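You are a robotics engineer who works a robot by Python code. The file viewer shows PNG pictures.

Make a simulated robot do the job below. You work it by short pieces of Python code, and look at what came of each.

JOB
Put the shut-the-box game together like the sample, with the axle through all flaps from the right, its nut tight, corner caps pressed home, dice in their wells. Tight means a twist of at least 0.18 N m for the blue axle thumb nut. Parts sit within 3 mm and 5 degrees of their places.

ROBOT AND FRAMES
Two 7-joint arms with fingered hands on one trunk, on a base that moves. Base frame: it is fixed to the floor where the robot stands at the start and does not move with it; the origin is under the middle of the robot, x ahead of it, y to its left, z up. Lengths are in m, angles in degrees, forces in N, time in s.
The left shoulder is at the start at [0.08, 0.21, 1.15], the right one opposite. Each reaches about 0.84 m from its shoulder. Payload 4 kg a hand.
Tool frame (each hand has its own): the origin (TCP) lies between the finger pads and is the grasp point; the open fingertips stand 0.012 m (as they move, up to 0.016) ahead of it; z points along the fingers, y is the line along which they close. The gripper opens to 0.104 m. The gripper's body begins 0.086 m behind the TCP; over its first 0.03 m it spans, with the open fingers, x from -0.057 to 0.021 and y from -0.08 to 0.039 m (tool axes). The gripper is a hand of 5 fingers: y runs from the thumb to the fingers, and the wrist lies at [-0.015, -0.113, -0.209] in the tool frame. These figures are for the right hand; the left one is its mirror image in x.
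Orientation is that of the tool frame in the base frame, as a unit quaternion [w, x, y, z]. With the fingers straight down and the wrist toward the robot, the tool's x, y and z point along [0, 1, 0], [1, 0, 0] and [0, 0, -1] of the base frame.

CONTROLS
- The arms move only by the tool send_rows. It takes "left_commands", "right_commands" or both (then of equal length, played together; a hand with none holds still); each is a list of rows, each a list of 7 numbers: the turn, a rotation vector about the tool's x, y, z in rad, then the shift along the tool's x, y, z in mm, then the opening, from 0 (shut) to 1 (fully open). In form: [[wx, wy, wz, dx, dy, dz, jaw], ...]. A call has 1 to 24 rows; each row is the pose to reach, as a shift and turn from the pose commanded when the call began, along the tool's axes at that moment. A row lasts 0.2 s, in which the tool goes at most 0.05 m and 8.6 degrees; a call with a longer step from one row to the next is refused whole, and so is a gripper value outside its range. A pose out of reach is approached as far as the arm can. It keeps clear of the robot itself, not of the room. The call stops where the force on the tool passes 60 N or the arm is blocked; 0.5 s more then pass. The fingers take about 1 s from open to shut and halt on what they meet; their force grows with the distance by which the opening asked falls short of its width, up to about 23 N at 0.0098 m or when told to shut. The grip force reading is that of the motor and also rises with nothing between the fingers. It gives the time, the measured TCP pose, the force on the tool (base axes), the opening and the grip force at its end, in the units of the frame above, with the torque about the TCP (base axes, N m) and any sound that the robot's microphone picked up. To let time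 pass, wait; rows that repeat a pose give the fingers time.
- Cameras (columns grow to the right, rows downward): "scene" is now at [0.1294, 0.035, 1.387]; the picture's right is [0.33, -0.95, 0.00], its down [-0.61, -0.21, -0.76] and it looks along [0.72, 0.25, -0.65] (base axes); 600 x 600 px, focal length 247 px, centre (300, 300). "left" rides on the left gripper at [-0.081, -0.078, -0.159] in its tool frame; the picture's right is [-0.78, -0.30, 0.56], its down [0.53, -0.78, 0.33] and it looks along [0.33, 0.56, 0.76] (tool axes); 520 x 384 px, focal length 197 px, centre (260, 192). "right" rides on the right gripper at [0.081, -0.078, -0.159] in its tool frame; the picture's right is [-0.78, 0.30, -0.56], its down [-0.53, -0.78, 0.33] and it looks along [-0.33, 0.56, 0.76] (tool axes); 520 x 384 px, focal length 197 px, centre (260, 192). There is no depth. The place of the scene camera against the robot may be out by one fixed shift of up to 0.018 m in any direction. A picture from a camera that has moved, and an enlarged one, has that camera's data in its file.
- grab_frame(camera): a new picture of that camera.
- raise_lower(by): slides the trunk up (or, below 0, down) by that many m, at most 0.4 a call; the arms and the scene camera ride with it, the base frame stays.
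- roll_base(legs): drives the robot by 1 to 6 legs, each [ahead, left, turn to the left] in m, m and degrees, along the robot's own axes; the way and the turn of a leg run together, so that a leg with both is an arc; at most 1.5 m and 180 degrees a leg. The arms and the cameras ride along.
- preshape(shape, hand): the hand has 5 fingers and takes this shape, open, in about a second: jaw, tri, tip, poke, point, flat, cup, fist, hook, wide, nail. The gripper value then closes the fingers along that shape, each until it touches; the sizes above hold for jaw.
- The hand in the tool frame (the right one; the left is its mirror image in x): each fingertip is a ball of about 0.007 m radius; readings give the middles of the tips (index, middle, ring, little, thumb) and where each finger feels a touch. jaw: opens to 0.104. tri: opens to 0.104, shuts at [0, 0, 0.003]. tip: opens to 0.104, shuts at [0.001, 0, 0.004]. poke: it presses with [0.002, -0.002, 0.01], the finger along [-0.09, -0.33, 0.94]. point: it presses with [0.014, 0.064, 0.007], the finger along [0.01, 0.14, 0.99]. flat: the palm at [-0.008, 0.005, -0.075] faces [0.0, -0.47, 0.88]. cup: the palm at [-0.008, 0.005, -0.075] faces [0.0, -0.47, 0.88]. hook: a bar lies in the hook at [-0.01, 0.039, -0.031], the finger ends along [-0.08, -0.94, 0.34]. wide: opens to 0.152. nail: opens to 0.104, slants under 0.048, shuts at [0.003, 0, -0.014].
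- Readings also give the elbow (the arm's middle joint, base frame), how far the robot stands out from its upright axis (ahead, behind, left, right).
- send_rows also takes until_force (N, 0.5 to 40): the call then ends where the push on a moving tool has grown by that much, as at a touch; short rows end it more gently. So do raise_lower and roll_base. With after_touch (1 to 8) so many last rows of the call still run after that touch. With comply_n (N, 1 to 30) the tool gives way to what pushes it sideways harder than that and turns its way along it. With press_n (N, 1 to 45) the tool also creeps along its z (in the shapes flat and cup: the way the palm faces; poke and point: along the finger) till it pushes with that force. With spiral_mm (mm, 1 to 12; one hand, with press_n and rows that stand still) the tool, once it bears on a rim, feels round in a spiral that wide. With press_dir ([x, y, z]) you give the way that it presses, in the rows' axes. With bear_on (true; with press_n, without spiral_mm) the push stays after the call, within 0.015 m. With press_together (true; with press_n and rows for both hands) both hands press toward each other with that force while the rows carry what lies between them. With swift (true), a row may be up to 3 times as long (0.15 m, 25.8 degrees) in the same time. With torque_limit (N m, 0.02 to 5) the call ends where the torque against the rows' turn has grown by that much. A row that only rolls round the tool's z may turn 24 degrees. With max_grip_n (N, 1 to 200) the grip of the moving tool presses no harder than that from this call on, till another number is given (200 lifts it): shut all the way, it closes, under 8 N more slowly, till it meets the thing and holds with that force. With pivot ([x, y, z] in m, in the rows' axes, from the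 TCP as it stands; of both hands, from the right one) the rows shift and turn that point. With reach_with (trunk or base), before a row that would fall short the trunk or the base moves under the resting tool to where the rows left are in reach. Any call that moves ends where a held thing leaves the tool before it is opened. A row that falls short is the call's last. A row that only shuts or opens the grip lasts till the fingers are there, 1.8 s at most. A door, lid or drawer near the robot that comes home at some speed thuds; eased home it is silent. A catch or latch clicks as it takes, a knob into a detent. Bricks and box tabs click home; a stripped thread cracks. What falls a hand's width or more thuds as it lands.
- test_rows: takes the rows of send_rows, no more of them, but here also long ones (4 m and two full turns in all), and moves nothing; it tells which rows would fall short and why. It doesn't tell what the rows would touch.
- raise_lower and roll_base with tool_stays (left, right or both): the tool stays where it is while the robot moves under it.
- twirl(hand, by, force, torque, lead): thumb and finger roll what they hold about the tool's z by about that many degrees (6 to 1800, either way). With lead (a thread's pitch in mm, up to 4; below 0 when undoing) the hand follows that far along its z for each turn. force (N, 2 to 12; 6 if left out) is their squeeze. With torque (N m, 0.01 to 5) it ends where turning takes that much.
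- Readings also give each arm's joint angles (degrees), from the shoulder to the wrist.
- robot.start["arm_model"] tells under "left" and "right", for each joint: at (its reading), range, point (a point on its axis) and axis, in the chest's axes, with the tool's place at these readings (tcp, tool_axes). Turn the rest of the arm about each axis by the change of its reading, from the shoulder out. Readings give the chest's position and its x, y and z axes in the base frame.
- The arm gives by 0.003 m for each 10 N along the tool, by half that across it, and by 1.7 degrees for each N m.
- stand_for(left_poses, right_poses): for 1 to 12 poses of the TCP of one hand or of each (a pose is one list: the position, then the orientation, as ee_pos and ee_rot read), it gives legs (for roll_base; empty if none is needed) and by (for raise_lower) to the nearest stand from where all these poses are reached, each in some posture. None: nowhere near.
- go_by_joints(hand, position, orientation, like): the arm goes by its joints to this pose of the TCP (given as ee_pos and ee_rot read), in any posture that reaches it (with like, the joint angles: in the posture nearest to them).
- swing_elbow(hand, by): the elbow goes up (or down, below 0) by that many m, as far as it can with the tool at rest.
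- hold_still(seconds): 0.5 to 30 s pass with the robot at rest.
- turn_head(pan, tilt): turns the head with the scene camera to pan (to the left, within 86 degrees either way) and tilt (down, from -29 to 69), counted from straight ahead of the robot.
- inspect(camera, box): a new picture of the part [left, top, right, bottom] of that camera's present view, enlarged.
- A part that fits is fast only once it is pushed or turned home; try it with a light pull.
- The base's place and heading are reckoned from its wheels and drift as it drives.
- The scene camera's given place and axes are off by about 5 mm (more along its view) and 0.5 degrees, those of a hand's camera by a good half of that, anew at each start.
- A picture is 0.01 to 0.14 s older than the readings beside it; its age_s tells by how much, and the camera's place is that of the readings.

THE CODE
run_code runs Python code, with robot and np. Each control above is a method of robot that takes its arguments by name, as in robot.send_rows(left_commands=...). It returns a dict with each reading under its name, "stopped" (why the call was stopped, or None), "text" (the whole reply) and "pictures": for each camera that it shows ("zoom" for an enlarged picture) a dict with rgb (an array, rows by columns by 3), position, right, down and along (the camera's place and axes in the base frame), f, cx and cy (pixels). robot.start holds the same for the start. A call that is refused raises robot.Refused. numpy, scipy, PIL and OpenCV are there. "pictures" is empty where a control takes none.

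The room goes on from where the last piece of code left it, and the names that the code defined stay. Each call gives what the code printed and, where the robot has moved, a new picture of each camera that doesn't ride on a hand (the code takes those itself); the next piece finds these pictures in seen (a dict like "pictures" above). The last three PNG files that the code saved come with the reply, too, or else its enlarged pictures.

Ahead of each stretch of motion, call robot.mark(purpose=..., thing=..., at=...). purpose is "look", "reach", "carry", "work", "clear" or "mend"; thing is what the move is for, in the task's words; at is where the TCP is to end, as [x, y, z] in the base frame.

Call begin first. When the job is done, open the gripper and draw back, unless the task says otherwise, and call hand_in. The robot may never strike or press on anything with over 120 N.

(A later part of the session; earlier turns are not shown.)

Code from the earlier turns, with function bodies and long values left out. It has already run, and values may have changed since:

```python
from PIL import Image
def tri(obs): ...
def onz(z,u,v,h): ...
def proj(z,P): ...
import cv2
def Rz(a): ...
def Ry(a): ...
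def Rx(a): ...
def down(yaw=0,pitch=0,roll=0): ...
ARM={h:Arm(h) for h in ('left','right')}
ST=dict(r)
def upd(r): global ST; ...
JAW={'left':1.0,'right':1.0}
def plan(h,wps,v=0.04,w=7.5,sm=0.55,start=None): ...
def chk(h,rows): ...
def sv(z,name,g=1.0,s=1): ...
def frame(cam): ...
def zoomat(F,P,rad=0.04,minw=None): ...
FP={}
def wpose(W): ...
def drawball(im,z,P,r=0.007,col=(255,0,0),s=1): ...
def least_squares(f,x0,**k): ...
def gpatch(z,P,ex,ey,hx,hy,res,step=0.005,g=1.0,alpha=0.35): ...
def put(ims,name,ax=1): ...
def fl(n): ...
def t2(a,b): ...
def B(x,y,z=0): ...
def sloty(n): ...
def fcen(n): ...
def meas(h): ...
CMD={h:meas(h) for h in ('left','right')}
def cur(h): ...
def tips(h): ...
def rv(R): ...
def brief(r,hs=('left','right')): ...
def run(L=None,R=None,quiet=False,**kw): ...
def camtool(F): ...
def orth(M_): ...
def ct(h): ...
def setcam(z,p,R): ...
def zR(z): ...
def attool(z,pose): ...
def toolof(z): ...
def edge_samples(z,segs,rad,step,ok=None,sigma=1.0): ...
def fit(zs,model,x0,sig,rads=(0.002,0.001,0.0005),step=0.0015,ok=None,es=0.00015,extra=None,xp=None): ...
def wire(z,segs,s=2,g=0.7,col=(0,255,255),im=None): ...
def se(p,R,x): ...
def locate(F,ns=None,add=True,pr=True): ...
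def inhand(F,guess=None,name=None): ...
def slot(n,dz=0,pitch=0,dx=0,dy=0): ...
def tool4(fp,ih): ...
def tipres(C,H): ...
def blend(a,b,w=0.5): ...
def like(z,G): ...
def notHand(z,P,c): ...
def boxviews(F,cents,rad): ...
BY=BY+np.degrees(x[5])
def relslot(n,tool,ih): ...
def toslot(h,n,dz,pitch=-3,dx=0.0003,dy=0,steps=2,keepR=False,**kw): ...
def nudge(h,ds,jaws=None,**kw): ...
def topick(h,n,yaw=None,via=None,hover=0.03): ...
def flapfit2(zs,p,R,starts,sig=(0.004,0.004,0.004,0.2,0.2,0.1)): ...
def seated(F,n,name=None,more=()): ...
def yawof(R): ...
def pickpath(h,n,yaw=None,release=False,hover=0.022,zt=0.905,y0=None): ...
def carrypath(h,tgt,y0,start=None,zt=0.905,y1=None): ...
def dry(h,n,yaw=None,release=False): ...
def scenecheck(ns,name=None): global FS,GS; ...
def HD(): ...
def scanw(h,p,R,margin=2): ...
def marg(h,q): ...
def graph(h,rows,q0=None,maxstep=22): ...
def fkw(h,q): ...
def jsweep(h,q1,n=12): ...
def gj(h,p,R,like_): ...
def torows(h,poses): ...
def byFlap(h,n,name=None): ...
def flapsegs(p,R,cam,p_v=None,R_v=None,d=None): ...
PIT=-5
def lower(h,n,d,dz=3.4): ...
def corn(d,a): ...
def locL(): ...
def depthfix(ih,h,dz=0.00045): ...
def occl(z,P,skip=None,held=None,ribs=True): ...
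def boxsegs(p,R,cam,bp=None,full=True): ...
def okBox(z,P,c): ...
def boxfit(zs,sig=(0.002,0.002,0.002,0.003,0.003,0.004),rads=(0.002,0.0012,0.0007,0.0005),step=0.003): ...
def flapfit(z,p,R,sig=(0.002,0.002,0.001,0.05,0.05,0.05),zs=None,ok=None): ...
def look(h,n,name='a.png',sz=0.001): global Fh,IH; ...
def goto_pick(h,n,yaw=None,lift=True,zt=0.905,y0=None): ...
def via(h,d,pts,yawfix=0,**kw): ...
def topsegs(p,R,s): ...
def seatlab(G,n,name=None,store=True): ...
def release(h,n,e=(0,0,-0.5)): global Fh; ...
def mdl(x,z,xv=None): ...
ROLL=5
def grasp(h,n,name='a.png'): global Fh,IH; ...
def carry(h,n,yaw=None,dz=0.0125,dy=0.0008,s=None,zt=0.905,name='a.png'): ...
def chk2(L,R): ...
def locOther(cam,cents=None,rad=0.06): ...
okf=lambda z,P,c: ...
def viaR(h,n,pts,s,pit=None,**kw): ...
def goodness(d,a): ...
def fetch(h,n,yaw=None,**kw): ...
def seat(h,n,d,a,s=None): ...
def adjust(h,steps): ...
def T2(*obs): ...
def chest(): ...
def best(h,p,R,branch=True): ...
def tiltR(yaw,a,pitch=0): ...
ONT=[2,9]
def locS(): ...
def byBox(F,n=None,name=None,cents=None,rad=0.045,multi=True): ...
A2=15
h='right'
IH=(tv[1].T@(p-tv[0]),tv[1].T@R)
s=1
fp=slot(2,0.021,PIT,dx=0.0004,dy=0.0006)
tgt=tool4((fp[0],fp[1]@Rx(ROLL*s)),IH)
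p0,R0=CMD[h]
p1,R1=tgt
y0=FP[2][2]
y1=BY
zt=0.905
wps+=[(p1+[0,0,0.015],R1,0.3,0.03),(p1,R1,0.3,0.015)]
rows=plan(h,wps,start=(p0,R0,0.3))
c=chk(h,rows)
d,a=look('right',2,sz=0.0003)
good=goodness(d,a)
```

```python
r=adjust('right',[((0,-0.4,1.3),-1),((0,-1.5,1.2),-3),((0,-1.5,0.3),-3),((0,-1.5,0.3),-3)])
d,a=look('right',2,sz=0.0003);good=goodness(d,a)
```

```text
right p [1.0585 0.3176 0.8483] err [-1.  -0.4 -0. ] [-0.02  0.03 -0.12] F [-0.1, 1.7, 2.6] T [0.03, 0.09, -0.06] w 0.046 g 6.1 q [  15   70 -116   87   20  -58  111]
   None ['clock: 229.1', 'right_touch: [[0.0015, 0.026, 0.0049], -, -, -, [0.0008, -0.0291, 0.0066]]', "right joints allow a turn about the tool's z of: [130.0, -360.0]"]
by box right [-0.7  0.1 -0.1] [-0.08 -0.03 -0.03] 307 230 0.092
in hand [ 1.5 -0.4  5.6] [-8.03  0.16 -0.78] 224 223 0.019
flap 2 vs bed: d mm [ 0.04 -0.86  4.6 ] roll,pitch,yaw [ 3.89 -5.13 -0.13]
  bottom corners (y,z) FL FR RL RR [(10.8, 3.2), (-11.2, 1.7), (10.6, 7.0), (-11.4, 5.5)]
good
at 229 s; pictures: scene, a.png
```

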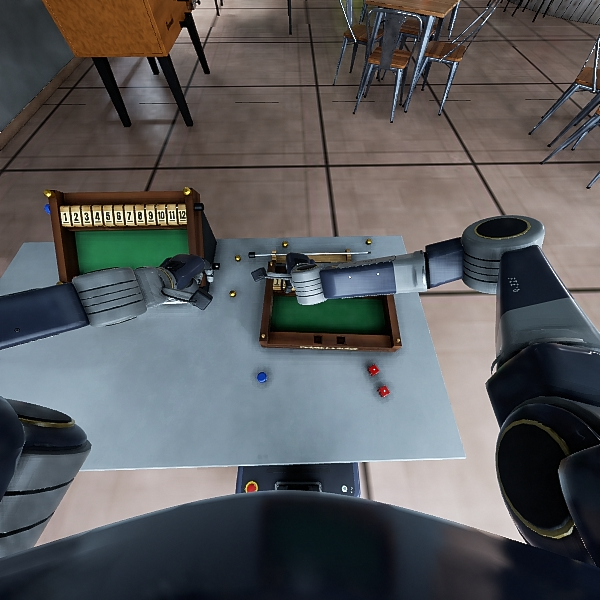

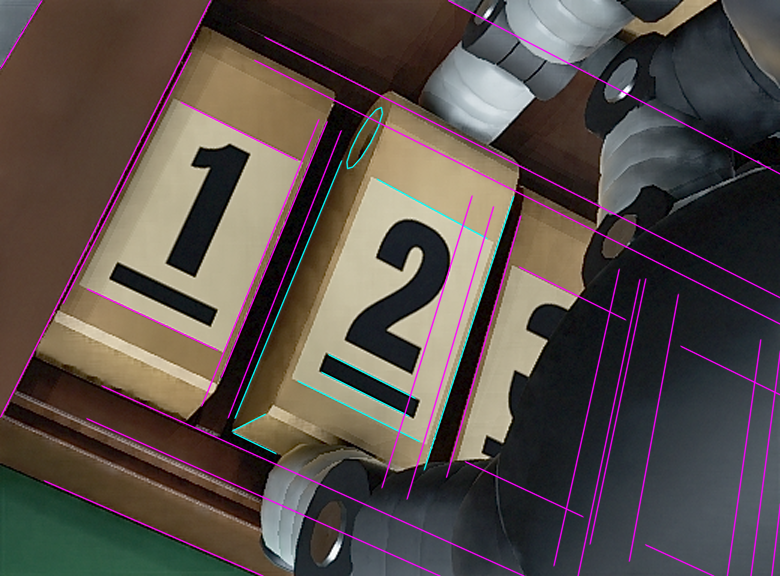

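```python
res=release('right',2,e=(0,0.3,0));print(res)
```

```text
right p [1.0591 0.3166 0.8455] err [-0.6 -2.  -2.5] [-0.02  0.12 -0.09] F [0.2, -0.2, 0.2] T [0.0, 0.04, 0.01] w 0.0666 g 0.1 q [  15   70 -116   87   19  -58  112]
   None ['clock: 230.8', "right joints allow a turn about the tool's z of: [130.0, -360.0]"]
by box right [ 0.1 -0.7 -0.5] [-0.06 -0.03 -0.09] 295 231 0.097
seat 2 right [ 0.47 -0.27] yaw -0.09 138 138 0.008 OK
True
at 231 s; pictures: scene, a.png
```

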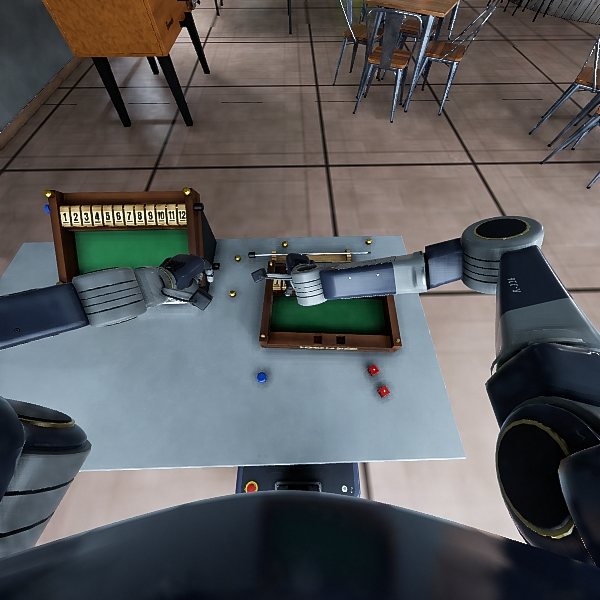

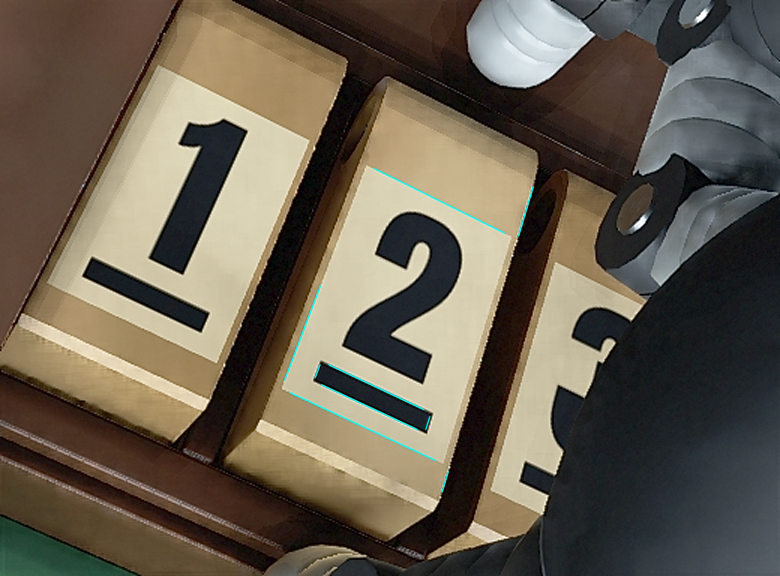

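```python
GS=locS();GR=byBox(frame('right'),2)
KN=np.array([1.171,0.434,0.8245]);TP=np.array([1.174,0.052,0.8245])
zk=like(zoomat(GR,KN,0.04),GR);zks=like(zoomat(GS,KN,0.03,minw=60),GS);zts=like(zoomat(GS,TP,0.03,minw=60),GS)
sv(GR,'a.png',0.8,2);sv(zk,'b.png',0.8);put([zks['rgb'],zts['rgb']],'c.png')
print(proj(zk,KN),proj(zks,KN),proj(zts,TP),zk['rgb'].shape,zks['rgb'].shape)
```

```text
by box scene [-0.2 -0.  -0.4] [-0.03 -0.01  0.05] 556 490 0.035
by box right [ 0.3 -0.8 -0.5] [-0.04  0.02 -0.08] 397 304 0.094
[260.2709 189.1751] [298.8913 300.3092] [300.7275 297.3527] (384, 520, 3) (600, 600, 3)
at 231 s; pictures: a.png, b.png, c.png
```

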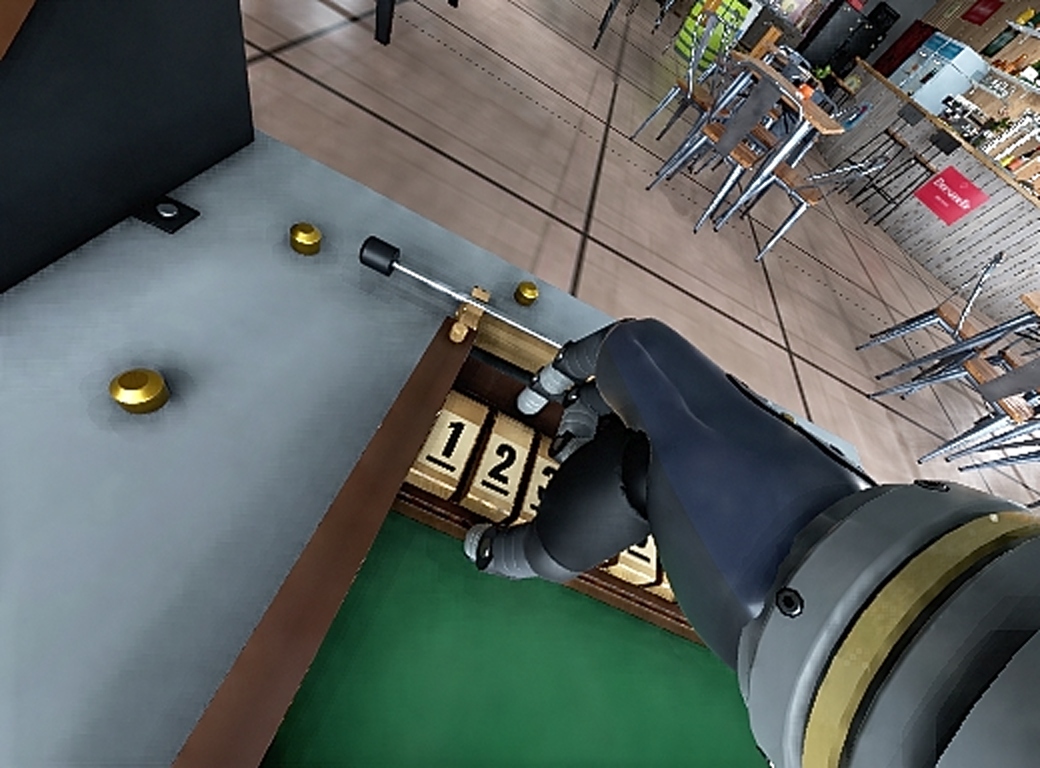

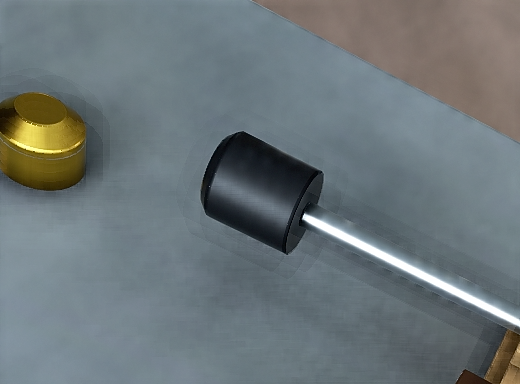

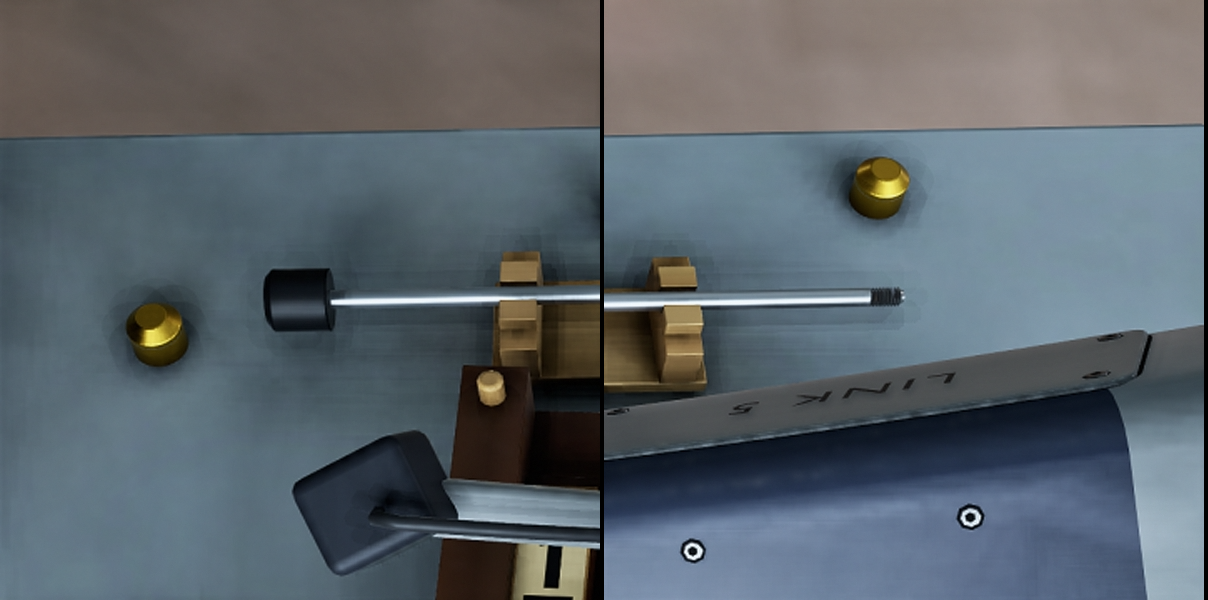

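```python
def basis(u):
    u=np.array(u,float)/np.linalg.norm(u);a=np.cross(u,[0,0,1.]) if abs(u[2])<0.9 else np.cross(u,[1.,0,0]);a/=np.linalg.norm(a);return u,a,np.cross(u,a)
def silh(p,u,r,s0,s1,cp,r1=None):
    u,_,_=basis(u);w=cp-p;w=w-(w@u)*u;D=np.linalg.norm(w);w/=D;t=np.cross(u,w);c=r/D;sn=np.sqrt(1-c*c);r1=r if r1 is None else r1
    return [(p+u*s0+r*(c*w+sg*sn*t),p+u*s1+r1*(c*w+sg*sn*t)) for sg in (1,-1)]
def arc(p,u,r,cp,side=1,n=8,span=80):
    u,_,_=basis(u);w=cp-p;w=w-(w@u)*u;w/=np.linalg.norm(w);t=np.cross(u,w);a=np.radians(np.linspace(-span,span,n+1))
    P=p+r*(side*np.cos(a)[:,None]*w+np.sin(a)[:,None]*t);return list(zip(P[:-1],P[1:]))
# axle: kf = centre of the knob's inner face, u = toward the tip
def axsegs(kf,u,cp,L=0.371,rk=0.010,lk=0.019,parts='krt',spans=((0.004,0.05),(0.08,0.28),(0.315,0.355))):
    u=np.array(u)/np.linalg.norm(u);S=[]
    if 'k' in parts: S+=silh(kf,u,rk,-lk+0.001,-0.002,cp)
    if 'r' in parts:
        for a,b in spans: S+=silh(kf,u,0.003,a,b,cp)
    return S
# hand picks
z=zk;print('knob face centre',T2([(zk,304,213),(zks,331,298)]) if False else tri([(zk,304,213),(zks,331,298)]))
sv(zts,'a.png',0.7,2)
zz=zts['rgb'][270:325,240:320];Image.fromarray(cv2.resize(zz,None,fx=12,fy=12,interpolation=cv2.INTER_CUBIC)).save('a.png')
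kf0=np.array([1.171,0.423,0.8245]);u0=TP-kf0;u0/=np.linalg.norm(u0)
zl=[zk,zks,zts,like(zoomat(GS,[1.172,0.27,0.8245],0.06,minw=60),GS)]
def m(x,z,xv=None):
    kf=kf0+[x[0],0,x[1]];u=u0+[x[2],0,x[3]];return axsegs(kf,u,z['position'],rk=x[4],spans=((0.004,0.05),(0.32,0.355)))
x,inf=fit(zl[:3],m,[0,0,0,0,0.010],[0.002,0.002,0.005,0.001,0.001],rads=(0.0015,0.0008,0.0005),step=0.001);print(x,inf)
put([wire(z,m(x,z),s=1) for z in zl[:3]],'b.png')
```

```text
knob face centre (array([1.1753, 0.4249, 0.82  ]), [0.2, 0.2])
[ 0.0018 -0.0022 -0.0025 -0.0001  0.0098] {'n': 145, 'inl': 140, 'med': 0.044, 'sd': array([0.0003, 0.0003, 0.0008, 0.001 , 0.    ])}
at 231 s; pictures: a.png, b.png
```

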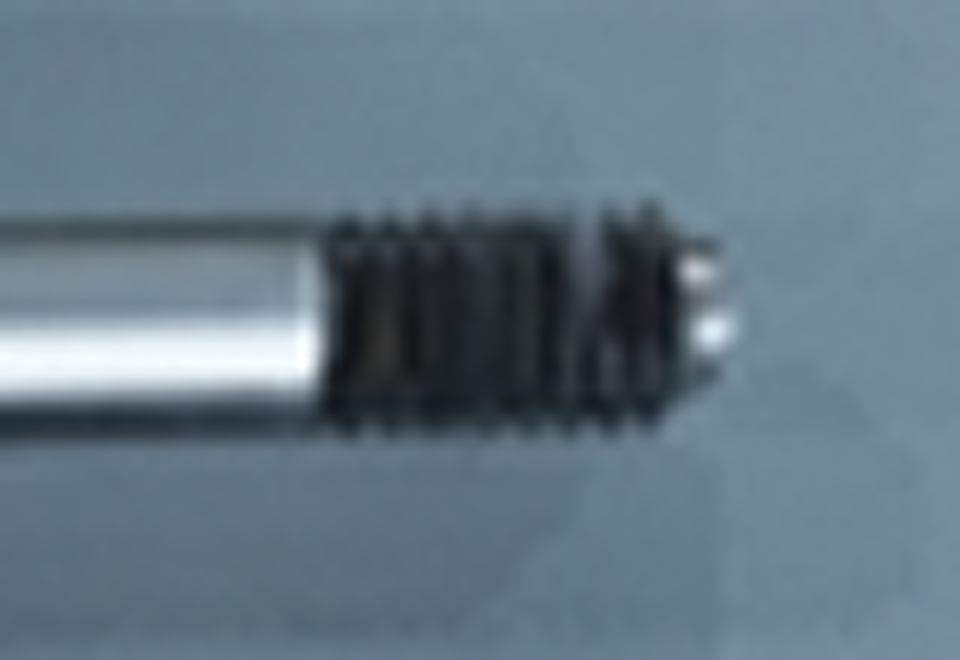

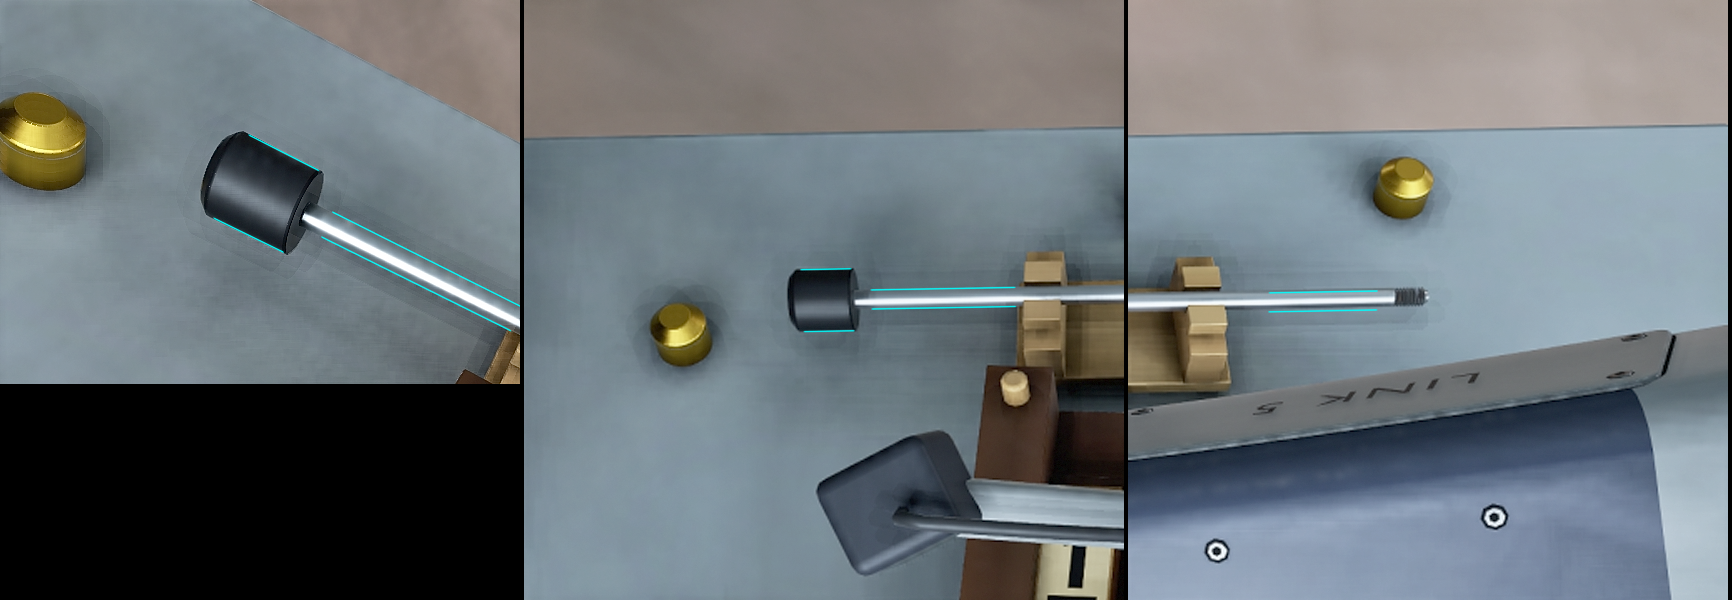

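```python
print(ARM['right'].rng)
YG=0.275;gp=np.array([1.1725,YG,0.8235+0.003]);LT=YG-0.052
def RI(t=30,a=0): return Rz(BY)@Ry(-t)@Rx(a)@down(180)
for t in (0,15,30,45,60):
    print('tilt',t,[best('right',B(0,-0.18-s,0.011),RI(t),False) for s in (LT+0.015,0.12,0.025)])
for pit in (-10,0,10,20,30): print('pick',pit,best('right',gp,down(0,pit)))
```

```text
[[-107.  107.]
 [ -66.  124.]
 [-147.  147.]
 [   2.  147.]
 [-164.  164.]
 [-115.  115.]
 [-172.  172.]]
tilt 0 [None, None, (11, array([  1,  72, 115,  13,  62, 104, -11]))]
tilt 15 [(12, array([ 34,  66, -29,  14,  18, -98, 155])), (31, array([ -1,  79, 116,  41,  64,  83, -34])), (32, array([-15,  79, 115,  49,  70,  83, -29]))]
tilt 30 [(41, array([ 11,  76, 106,  45, -97, -73, 126])), (41, array([-12,  75, 106,  63, -89, -74, 129])), (40, array([-27,  74, 106,  69,  95,  75, -43]))]
tilt 45 [(46, array([  5,  71, 101,  62, -69, -69, 109])), (44, array([-19,  68, 102,  78, -62, -71, 115])), (45, array([  57,   65, -102,   84, -119,   70,   36]))]
tilt 60 [(45, array([  2,  63, 100,  72, -43, -70,  95])), (44, array([-25,  57, 102,  87, -34, -71, 106])), (45, array([-47,  49, 100,  93, -29, -70, 126]))]
pick -10 (42, array([   2,   71, -102,   44,   61,  -51,   56]))
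pick 0 (52, array([  7,  62, -92,  54,  33, -53,  66]))
pick 10 (59, array([ 11,  54, -87,  61,  10, -53,  74]))
pick 20 (62, array([ 13,  44, -81,  64, -13, -51,  79]))
pick 30 (61, array([ 14,  40, -84,  63, -32, -50,  93]))
at 231 s; pictures: none, as the robot has not moved
```

```python
def swing(gp,Rg,pe,t=30,zt=0.915,mid=None,j=0.0,w=7.0):
    wps=[(gp+[0,0,0.03],Rg,j,0.015),(np.r_[gp[:2]+[-0.005,-0.02],zt-0.02],Rz(-4)@Rg,j,0.03)]
    Re=RI(t);y1=-180+BY
    pit0=np.degrees(np.arcsin(Rg[0,2]))
    for f in (0.25,0.5,0.75,0.92):
        p=gp+(pe-gp)*(f**0.85);p[2]=zt if f<0.9 else zt-0.03
        if mid is not None: p[:2]+=np.array(mid)*np.sin(np.pi*f)
        wps.append((p,down(y1*f,pit0+(-t-pit0)*f),j))
    wps+=[(pe+[0,0,0.012],Re,j,0.03),(pe,Re,j,0.015)]
    return plan('right',wps,start=(gp,Rg,j),w=w)
Rg=down(0.3,5)
print(np.round(RI(30)-down(-180+BY,-30),3))
q_pick=np.array([9,58,-90,58,21,-53,70.])
for t in (20,30,40):
  for mid in ((0,0),(-0.05,0),(0.04,0),(-0.05,-0.05)):
    pe=B(0,-0.18-LT-0.015,0.008)-0.0035*RI(t)[:,2]
    rows=swing(gp,Rg,pe,t,mid=mid);rows+= [(pe+Rz(BY)@[0,s,0],RI(t),0) for s in np.linspace(0.03,LT-0.01,7)]
    g=graph('right',rows,q_pick);print(t,mid,len(rows),None if g is None else (round(g[0]),g[1][[0,8,16,24,-8,-1]].round(0).astype(int).tolist()))
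```

```text
[[-0.  0.  0.]
 [ 0.  0.  0.]
 [-0.  0.  0.]]
20 (0, 0) 39 (26, [[8, 50, -71, 60, 11, -57, 58], [-49, 47, 57, 75, -57, -70, 32], [-35, 73, 90, 66, -101, -69, 66], [-6, 83, 106, 50, -117, -78, 106], [17, 70, 84, 29, -86, -88, 138], [-21, 74, 103, 57, -93, -84, 145]])
20 (-0.05, 0) 39 (26, [[8, 50, -71, 60, 11, -57, 58], [-55, 45, 61, 82, -57, -71, 30], [-43, 69, 89, 80, -93, -70, 58], [-9, 84, 107, 60, -116, -75, 101], [17, 70, 84, 29, -86, -88, 138], [-21, 74, 103, 57, -93, -84, 145]])
20 (0.04, 0) 39 (26, [[8, 50, -71, 60, 11, -57, 58], [-44, 50, 54, 68, -58, -69, 33], [-28, 76, 92, 53, -108, -69, 73], [-2, 84, 110, 42, -122, -80, 112], [17, 70, 84, 29, -86, -88, 138], [-21, 74, 103, 57, -93, -84, 145]])
20 (-0.05, -0.05) 39 (26, [[8, 50, -71, 60, 11, -57, 58], [-51, 42, 60, 84, -53, -72, 26], [-36, 66, 86, 80, -89, -70, 52], [-5, 83, 104, 56, -114, -76, 99], [17, 70, 84, 29, -86, -88, 138], [-21, 74, 103, 57, -93, -84, 145]])
30 (0, 0) 39 (35, [[8, 50, -71, 60, 11, -57, 58], [-49, 50, 61, 74, -59, -70, 29], [-33, 73, 88, 67, -95, -72, 61], [-7, 84, 105, 58, -107, -75, 98], [10, 74, 102, 46, -92, -75, 126], [-26, 77, 110, 70, -89, -72, 137]])
30 (-0.05, 0) 39 (35, [[8, 50, -71, 60, 11, -57, 58], [-55, 48, 65, 82, -58, -71, 27], [-40, 72, 92, 81, -91, -70, 54], [-9, 84, 106, 66, -106, -73, 92], [10, 74, 102, 46, -92, -75, 126], [-26, 77, 110, 70, -89, -72, 137]])
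30 (0.04, 0) 39 (35, [[8, 50, -71, 60, 11, -57, 58], [-45, 53, 58, 68, -60, -69, 31], [-26, 79, 95, 54, -106, -69, 68], [-4, 83, 104, 50, -108, -77, 102], [10, 74, 102, 46, -92, -75, 126], [-26, 77, 110, 70, -89, -72, 137]])
30 (-0.05, -0.05) 39 (35, [[8, 50, -71, 60, 11, -57, 58], [-52, 46, 63, 83, -54, -72, 23], [-33, 69, 88, 80, -87, -71, 48], [-5, 83, 104, 62, -104, -74, 91], [10, 76, 106, 46, -97, -73, 126], [-26, 77, 110, 70, -89, -72, 137]])
40 (0, 0) 39 (39, [[8, 50, -71, 60, 11, -57, 58], [-47, 51, 60, 73, -58, -72, 28], [-31, 78, 95, 68, -97, -69, 57], [-6, 84, 104, 64, -97, -74, 89], [6, 71, 100, 58, -76, -71, 114], [-33, 71, 106, 80, -70, -70, 129]])
40 (-0.05, 0) 39 (40, [[8, 50, -71, 60, 11, -57, 58], [-53, 48, 64, 81, -57, -73, 26], [-38, 71, 90, 81, -86, -74, 49], [-9, 84, 105, 72, -95, -73, 83], [6, 74, 104, 58, -80, -69, 113], [-33, 71, 106, 80, -70, -70, 129]])
40 (0.04, 0) 39 (39, [[8, 50, -71, 60, 11, -57, 58], [-45, 55, 62, 67, -62, -68, 29], [-24, 78, 93, 55, -100, -71, 64], [-4, 83, 104, 57, -98, -75, 93], [6, 71, 100, 58, -76, -71, 114], [-33, 71, 106, 80, -70, -70, 129]])
40 (-0.05, -0.05) 39 (40, [[8, 50, -71, 60, 11, -57, 58], [-50, 46, 62, 82, -53, -74, 23], [-30, 72, 90, 79, -85, -72, 44], [-4, 82, 103, 68, -94, -74, 82], [6, 74, 104, 58, -80, -69, 113], [-33, 71, 106, 80, -70, -70, 129]])
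at 231 s; pictures: none, as the robot has not moved
```

```python
h='right';p0,R0=CMD[h];Rg=down(0.3,5)
hov=gp+[0,0,0.058]
rows=plan(h,[(p0+[0,0,0.035],R0,0.55,0.022),(p0+[0.04,-0.015,0.052],None,0.55),(hov,Rg,0.6)])
c=chk(h,rows);print(len(rows),c)
if 'every' in c:
    robot.mark(purpose='reach',thing='axle',at=[float(v) for v in gp])
    r=run(R=rows,quiet=True)
    r=upd(robot.preshape(shape='tri',hand='right'));JAW[h]=1.0
    rows=plan(h,[(hov,Rg,0.55),(gp+[0,0,0.024],Rg,0.27,0.02)],sm=0.4)
    r=run(R=rows+rows[-1:])
    print(np.array(ST['right_fingertips']))
    F=frame('right');sv(F,'a.png',0.8,2)
```

```text
6 every row is in reach
right p [1.1722 0.2741 0.8503] err [-0.3 -0.9 -0.2] [0.14 0.3  0.27] F [-0.1, -0.2, -0.7] T [0.04, 0.0, 0.03] w 0.0279 g 0.1 q [   8   76 -115   63   40  -47   86]
   None ['clock: 236.3', "right joints allow a turn about the tool's z of: [70.0, -30.0]"]
[[ 0.0093  0.0195  0.004 ]
 [-0.0096  0.0202  0.0044]
 [-0.0244 -0.0073 -0.056 ]
 [-0.0356 -0.008  -0.0617]
 [ 0.0006 -0.0213  0.0031]]
at 236 s; pictures: scene, a.png
```

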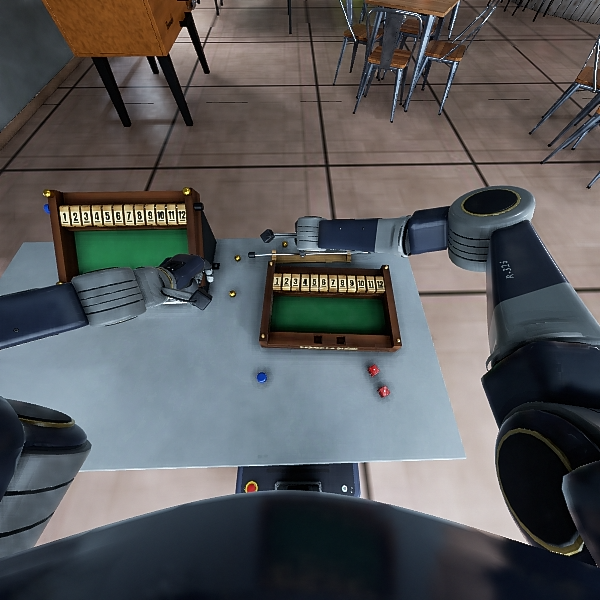

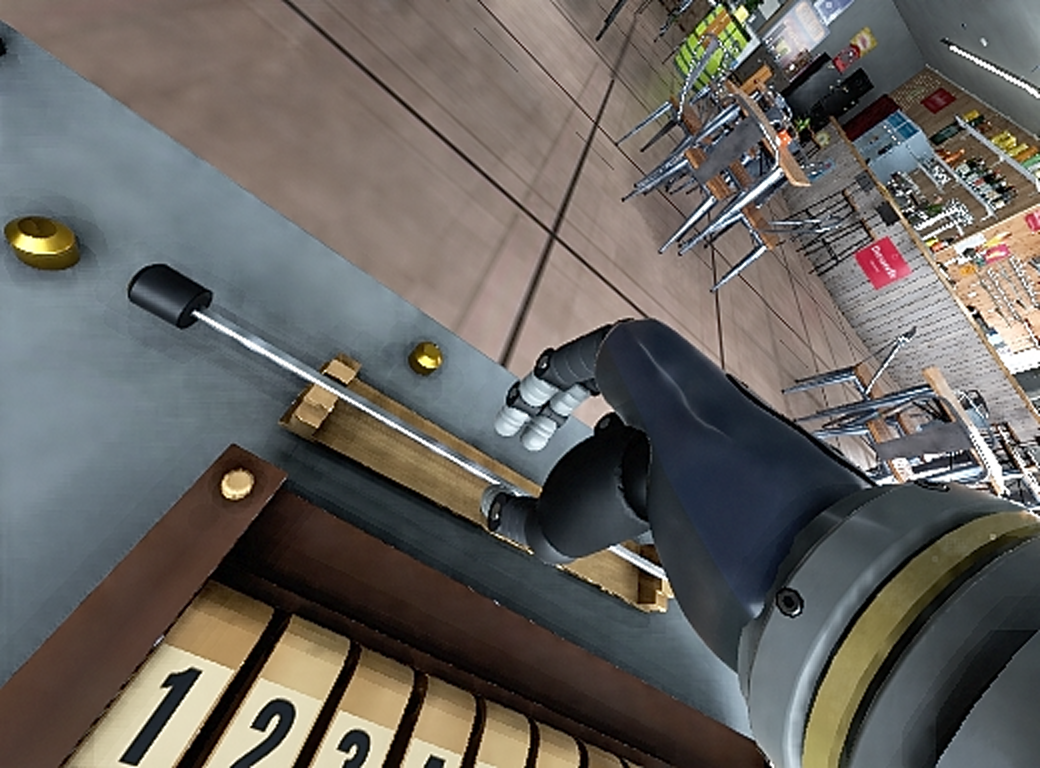

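```python
GR=byBox(frame('right'),cents=[(-0.01,0.14,0.01),(0.01,0.06,0.01),(0.03,-0.02,0.02)]);GS=locS();tv=toolof(GR)
print('tool',tv[0],((tv[0]-CMD['right'][0])*1000).round(1),rv(tv[1]@CMD['right'][1].T).round(2))
zl=[like(zoomat(GR,KN-[0,0.02,0],0.04),GR),like(zoomat(GR,[1.172,0.32,0.823],0.035),GR),like(zoomat(GR,[1.172,0.15,0.823],0.035),GR),like(zoomat(GS,KN-[0,0.03,0],0.03,minw=60),GS),zts]
kf0=np.array([1.172,0.4235,0.823]);u0=np.array([0.005,-1,0.])
SP=[((0.004,0.05),),((0.08,0.135),),((0.245,0.28),),((0.004,0.05),),((0.32,0.355),)]
def m(x,z,xv=None):
    i=[k for k,q in enumerate(zl) if q is z][0]
    return axsegs(kf0+[x[0],0,x[1]],u0+[x[2],0,x[3]],z['position'],rk=x[4],spans=SP[i],parts='kr' if i in(0,3) else 'r')
x,inf=fit(zl,m,[0,0,0,0,0.010],[0.002,0.002,0.005,0.001,0.001],rads=(0.0015,0.0008,0.0005),step=0.001);print(x,inf)
put([wire(z,m(x,z),s=1) for z in zl[:3]],'a.png');put([wire(z,m(x,z),s=1) for z in zl[3:]],'b.png')
```

```text
by box right [-0.1 -0.5 -0.4] [ 0.02  0.1  -0.03] 489 340 0.107
by box scene [-0.  -0.8 -0. ] [0.05 0.02 0.04] 1712 1329 0.067
tool [1.1734 0.2751 0.85  ] [ 0.9  0.1 -0.5] [0.04 0.5  0.36]
[-0.0003  0.001   0.0021  0.0012  0.0098] {'n': 308, 'inl': 304, 'med': 0.078, 'sd': array([0.0001, 0.0002, 0.0005, 0.0008, 0.    ])}
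at 236 s; pictures: a.png, b.png
```

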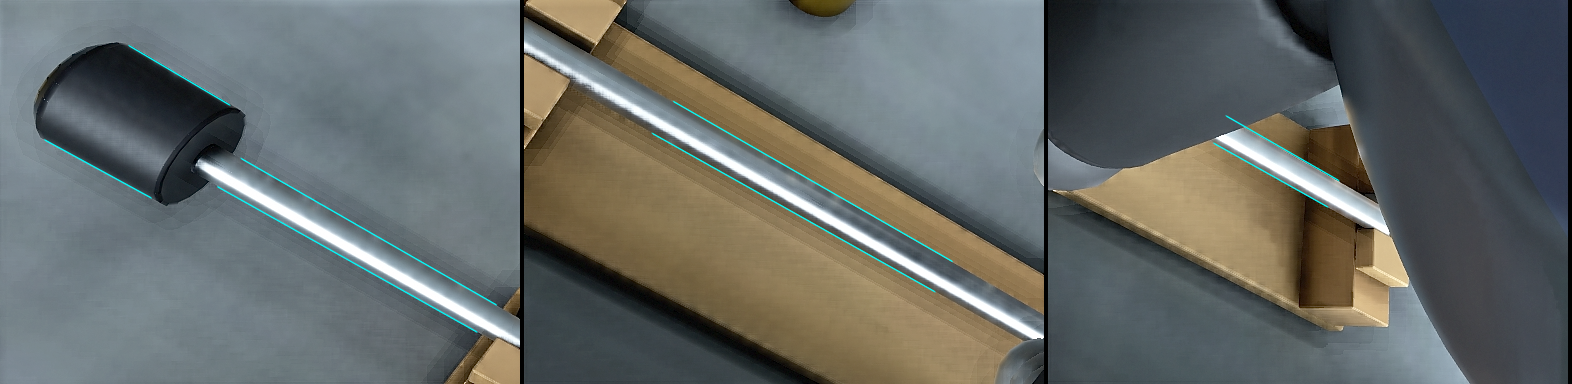

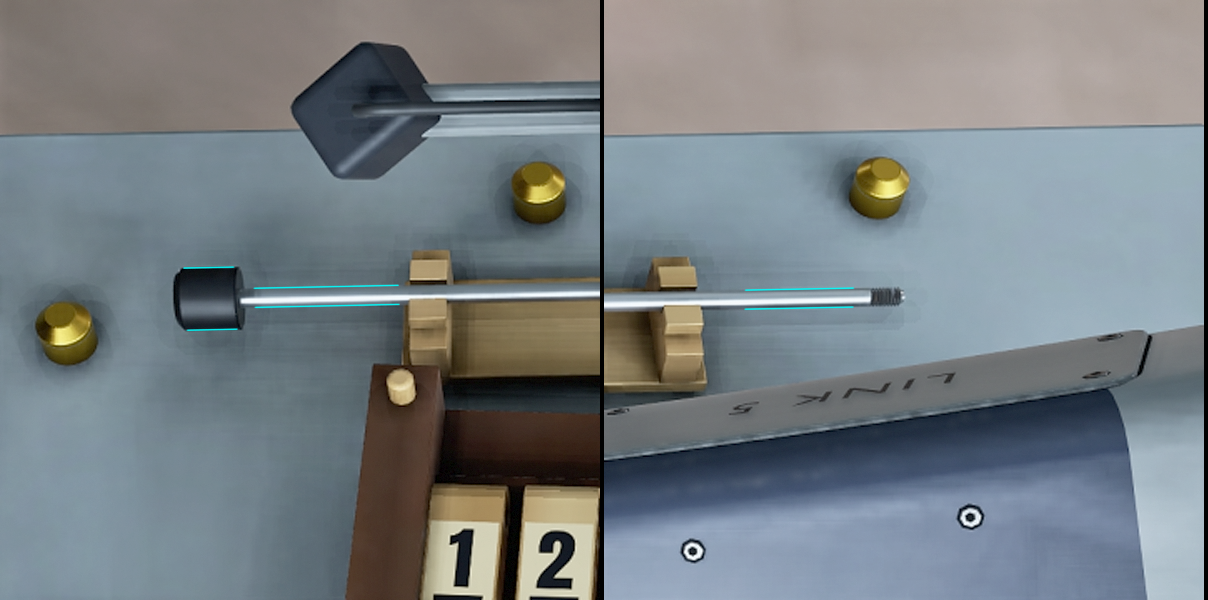

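```python
zr=0.8243
pth=onz(zts,240+320/12,270+325/12,zr);ptip=onz(zts,240+735/12,270+320/12,zr);pk=onz(zl[3],241,297.5,zr);print(pth,ptip,pk,np.linalg.norm(ptip-pk),np.linalg.norm(pth-pk))
CMD['right']=(tv[0],blend(tv,CMD['right'],0.3)[1])
rodp=np.array([1.1728,YG,zr]);Rg=down(0.4,5);gp=rodp-Rg@[0,-0.0005,0.0033]
rows=plan('right',[(gp+[0,0,0.010],Rg,0.24,0.02),(gp,Rg,0.16,0.010)])
r=run(R=rows+[(gp,Rg,0.16)],quiet=True)
GR=byBox(frame('right'),cents=[(-0.01,0.14,0.01),(0.01,0.06,0.01),(0.03,-0.02,0.02)]);tv=toolof(GR)
print('rod in tool',(tv[1].T@(rodp-tv[0])*1000).round(1),rv(tv[1]@Rg.T).round(2),np.array(ST['right_fingertips'])[[0,1,4]],ST['right_ft_force'])
z=like(zoomat(GR,rodp,0.035),GR);sv(z,'a.png',0.8,2)
```

```text
[1.1744 0.0629 0.8243] [1.1744 0.0517 0.8243] [1.1717 0.4238 0.8243] 0.3720575493664996 0.36089422871686017
by box right [-2.1  0.8  2.8] [-0.07 -0.1   0.03] 437 372 0.053
rod in tool [-0.9  0.2  7. ] [-0.14 -0.19  0.24] [[ 0.0094  0.0141  0.0041]
 [-0.0088  0.0152  0.004 ]
 [ 0.0009 -0.0135  0.0033]] [0.5, -0.1, 0.0]
at 238 s; pictures: scene, a.png
```

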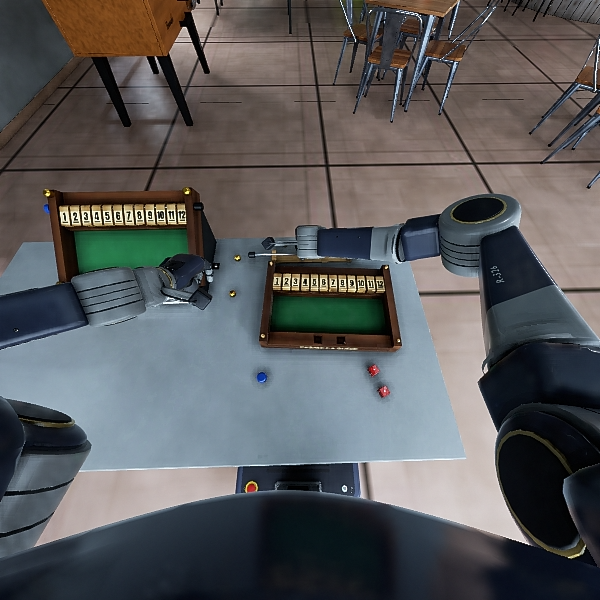

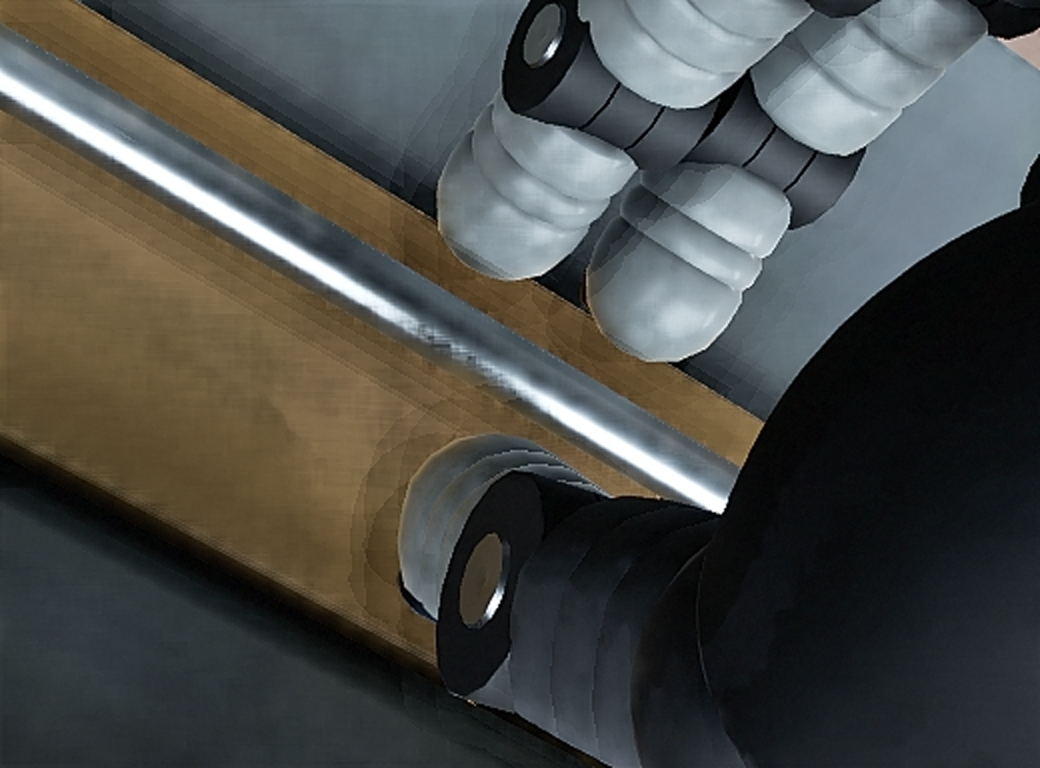

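```python
print('meas',meas('right')[0],'cmd',gp,'box',tv[0])
F=frame('right');print('raw',toolof(F)[0])
for cents in ([(-0.01,0.14,0.01),(0.01,0.06,0.01),(0.03,-0.02,0.02)],[(-0.02,0.16,0.01),(-0.01,0.10,0.01)]):
    G=byBox(F,cents=cents,name='a.png');print(toolof(G)[0])
# locate by the axle itself + caps
zk=zoomat(F,KN-[0,0.02,0],0.04);zm=zoomat(F,[1.172,0.32,0.823],0.035)
kf0=np.array([1.1717,0.4237,zr]);u0=np.array([0.0071,-1,0.])
def m(x,z,xv=None):
    kf=kf0+x[:3];S=axsegs(kf,u0,z['position'],rk=0.0098,spans=((0.004,0.05),(0.08,0.135)))
    return S+arc(kf,u0,0.009,z['position'],-1)
x,inf=fit([zk,zm],m,[0,0,0],[0.003]*3,rads=(0.002,0.001,0.0005),step=0.001);print(x*1000,inf,'tool ->',toolof(F)[0]-x)
put([wire(z,m(x,z),s=1.5) for z in (zk,zm)],'b.png')
```

```text
meas [1.1723 0.2736 0.8275] cmd [1.173  0.275  0.8276] box [1.1719 0.2759 0.8313]
raw [1.1738 0.2753 0.8282]
by box right [-2.1  0.8  2.8] [-0.06 -0.09  0.03] 438 377 0.057
[1.1719 0.276  0.8313]
by box right [-2.1  0.6  2.5] [-0.02 -0.13  0.04] 365 273 0.093
[1.172  0.2759 0.831 ]
[ 1.6758  0.8317 -0.8032] {'n': 207, 'inl': 202, 'med': 0.037, 'sd': array([0.0004, 0.0003, 0.0007])} tool -> [1.1721 0.2745 0.829 ]
at 238 s; pictures: a.png, b.png
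```

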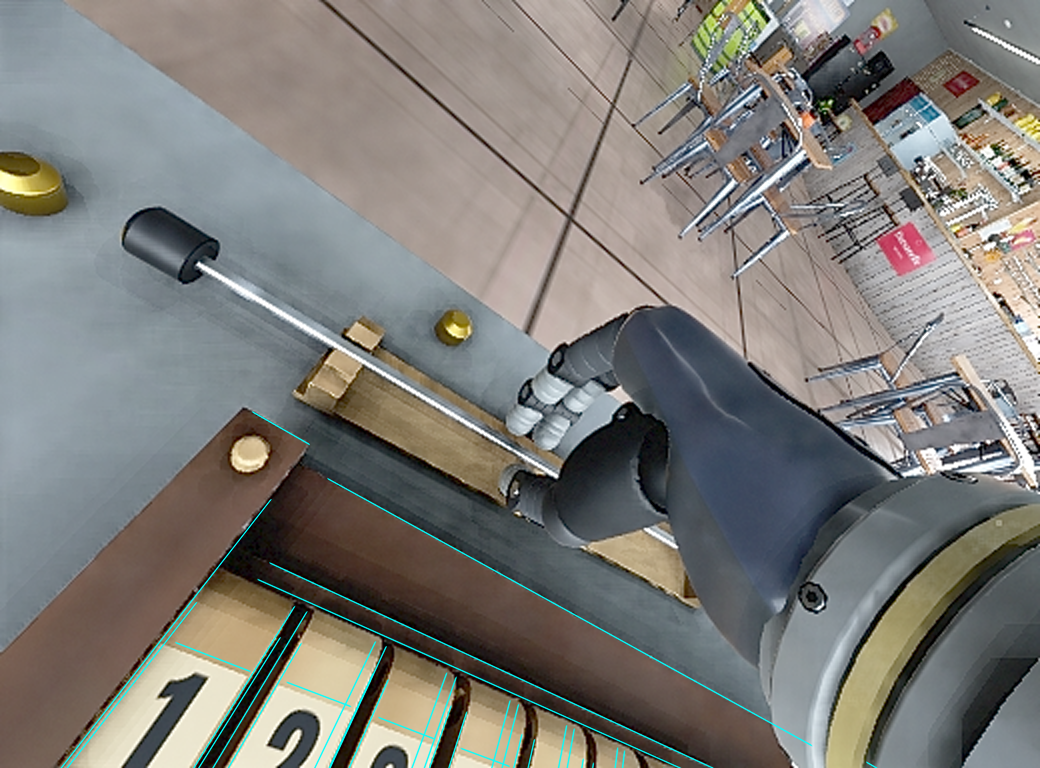

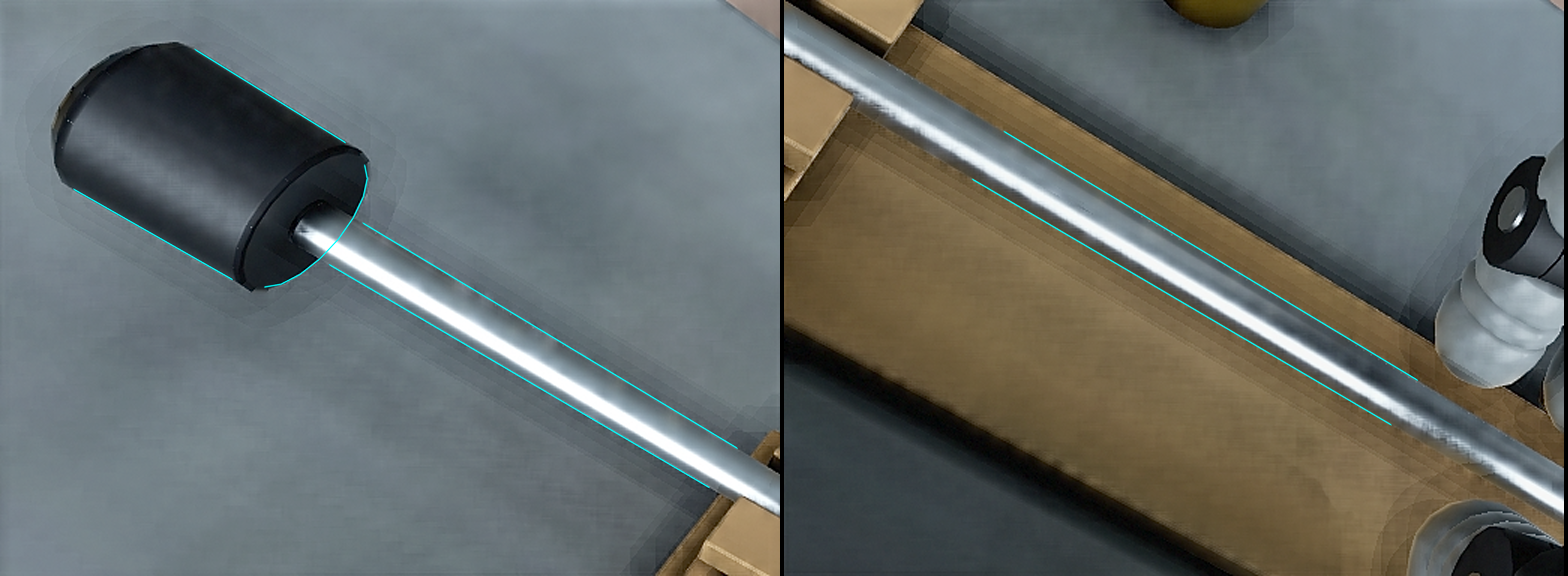

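```python
g2=gp+[0.0005,0,-0.0022]
r=run(R=[(g2,Rg,0.12),(g2,Rg,0.10),(g2,Rg,0.0)],max_grip_n=7.5)
print(np.array(ST['right_fingertips'])[[0,1,4]])
F=frame('right');z=zoomat(F,rodp,0.035);sv(z,'a.png',0.8,2)
zk=zoomat(F,KN-[0,0.02,0],0.04);zm=zoomat(F,[1.172,0.32,0.823],0.035)
x,inf=fit([zk,zm],m,[0,0,0],[0.003]*3,rads=(0.002,0.001,0.0005),step=0.001);print(x*1000,inf,'tool ->',toolof(F)[0]-x)
G=byBox(F,cents=[(-0.01,0.14,0.01),(0.01,0.06,0.01),(0.03,-0.02,0.02)]);print(toolof(G)[0])
```

```text
right p [1.1727 0.2755 0.8266] err [-0.8  0.5  1.2] [0.06 0.06 0.17] F [-0.1, 0.0, 0.0] T [0.0, 0.0, 0.0] w 0.004 g 7.9 q [   6   74 -116   60   37  -45   88]
   None ['clock: 239.5', 'left_mean force: [0.03, -0.04, -0.14]', 'right_mean force: [0.15, 0.02, -0.03]', 'right_touch: [[0.0091, 0.0028, 0.003], [-0.0093, 0.0035, 0.0029], -, -, [-0.0003, -0.0031, 0.0033]]', "right joints allow a turn about the tool's z of: [70.0, -30.0]"]
[[ 0.0091  0.008   0.0037]
 [-0.0091  0.0079  0.0037]
 [-0.0006 -0.0074  0.0025]]
[ 2.3637  1.7834 -2.3988] {'n': 105, 'inl': 58, 'med': 0.083, 'sd': array([0.001 , 0.0007, 0.0017])} tool -> [1.1709 0.2746 0.8275]
by box right [-1.5  0.3  3.6] [-0.06 -0.09 -0.09] 427 353 0.078
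[1.1718 0.2764 0.829 ]
at 239 s; pictures: scene, a.png
```

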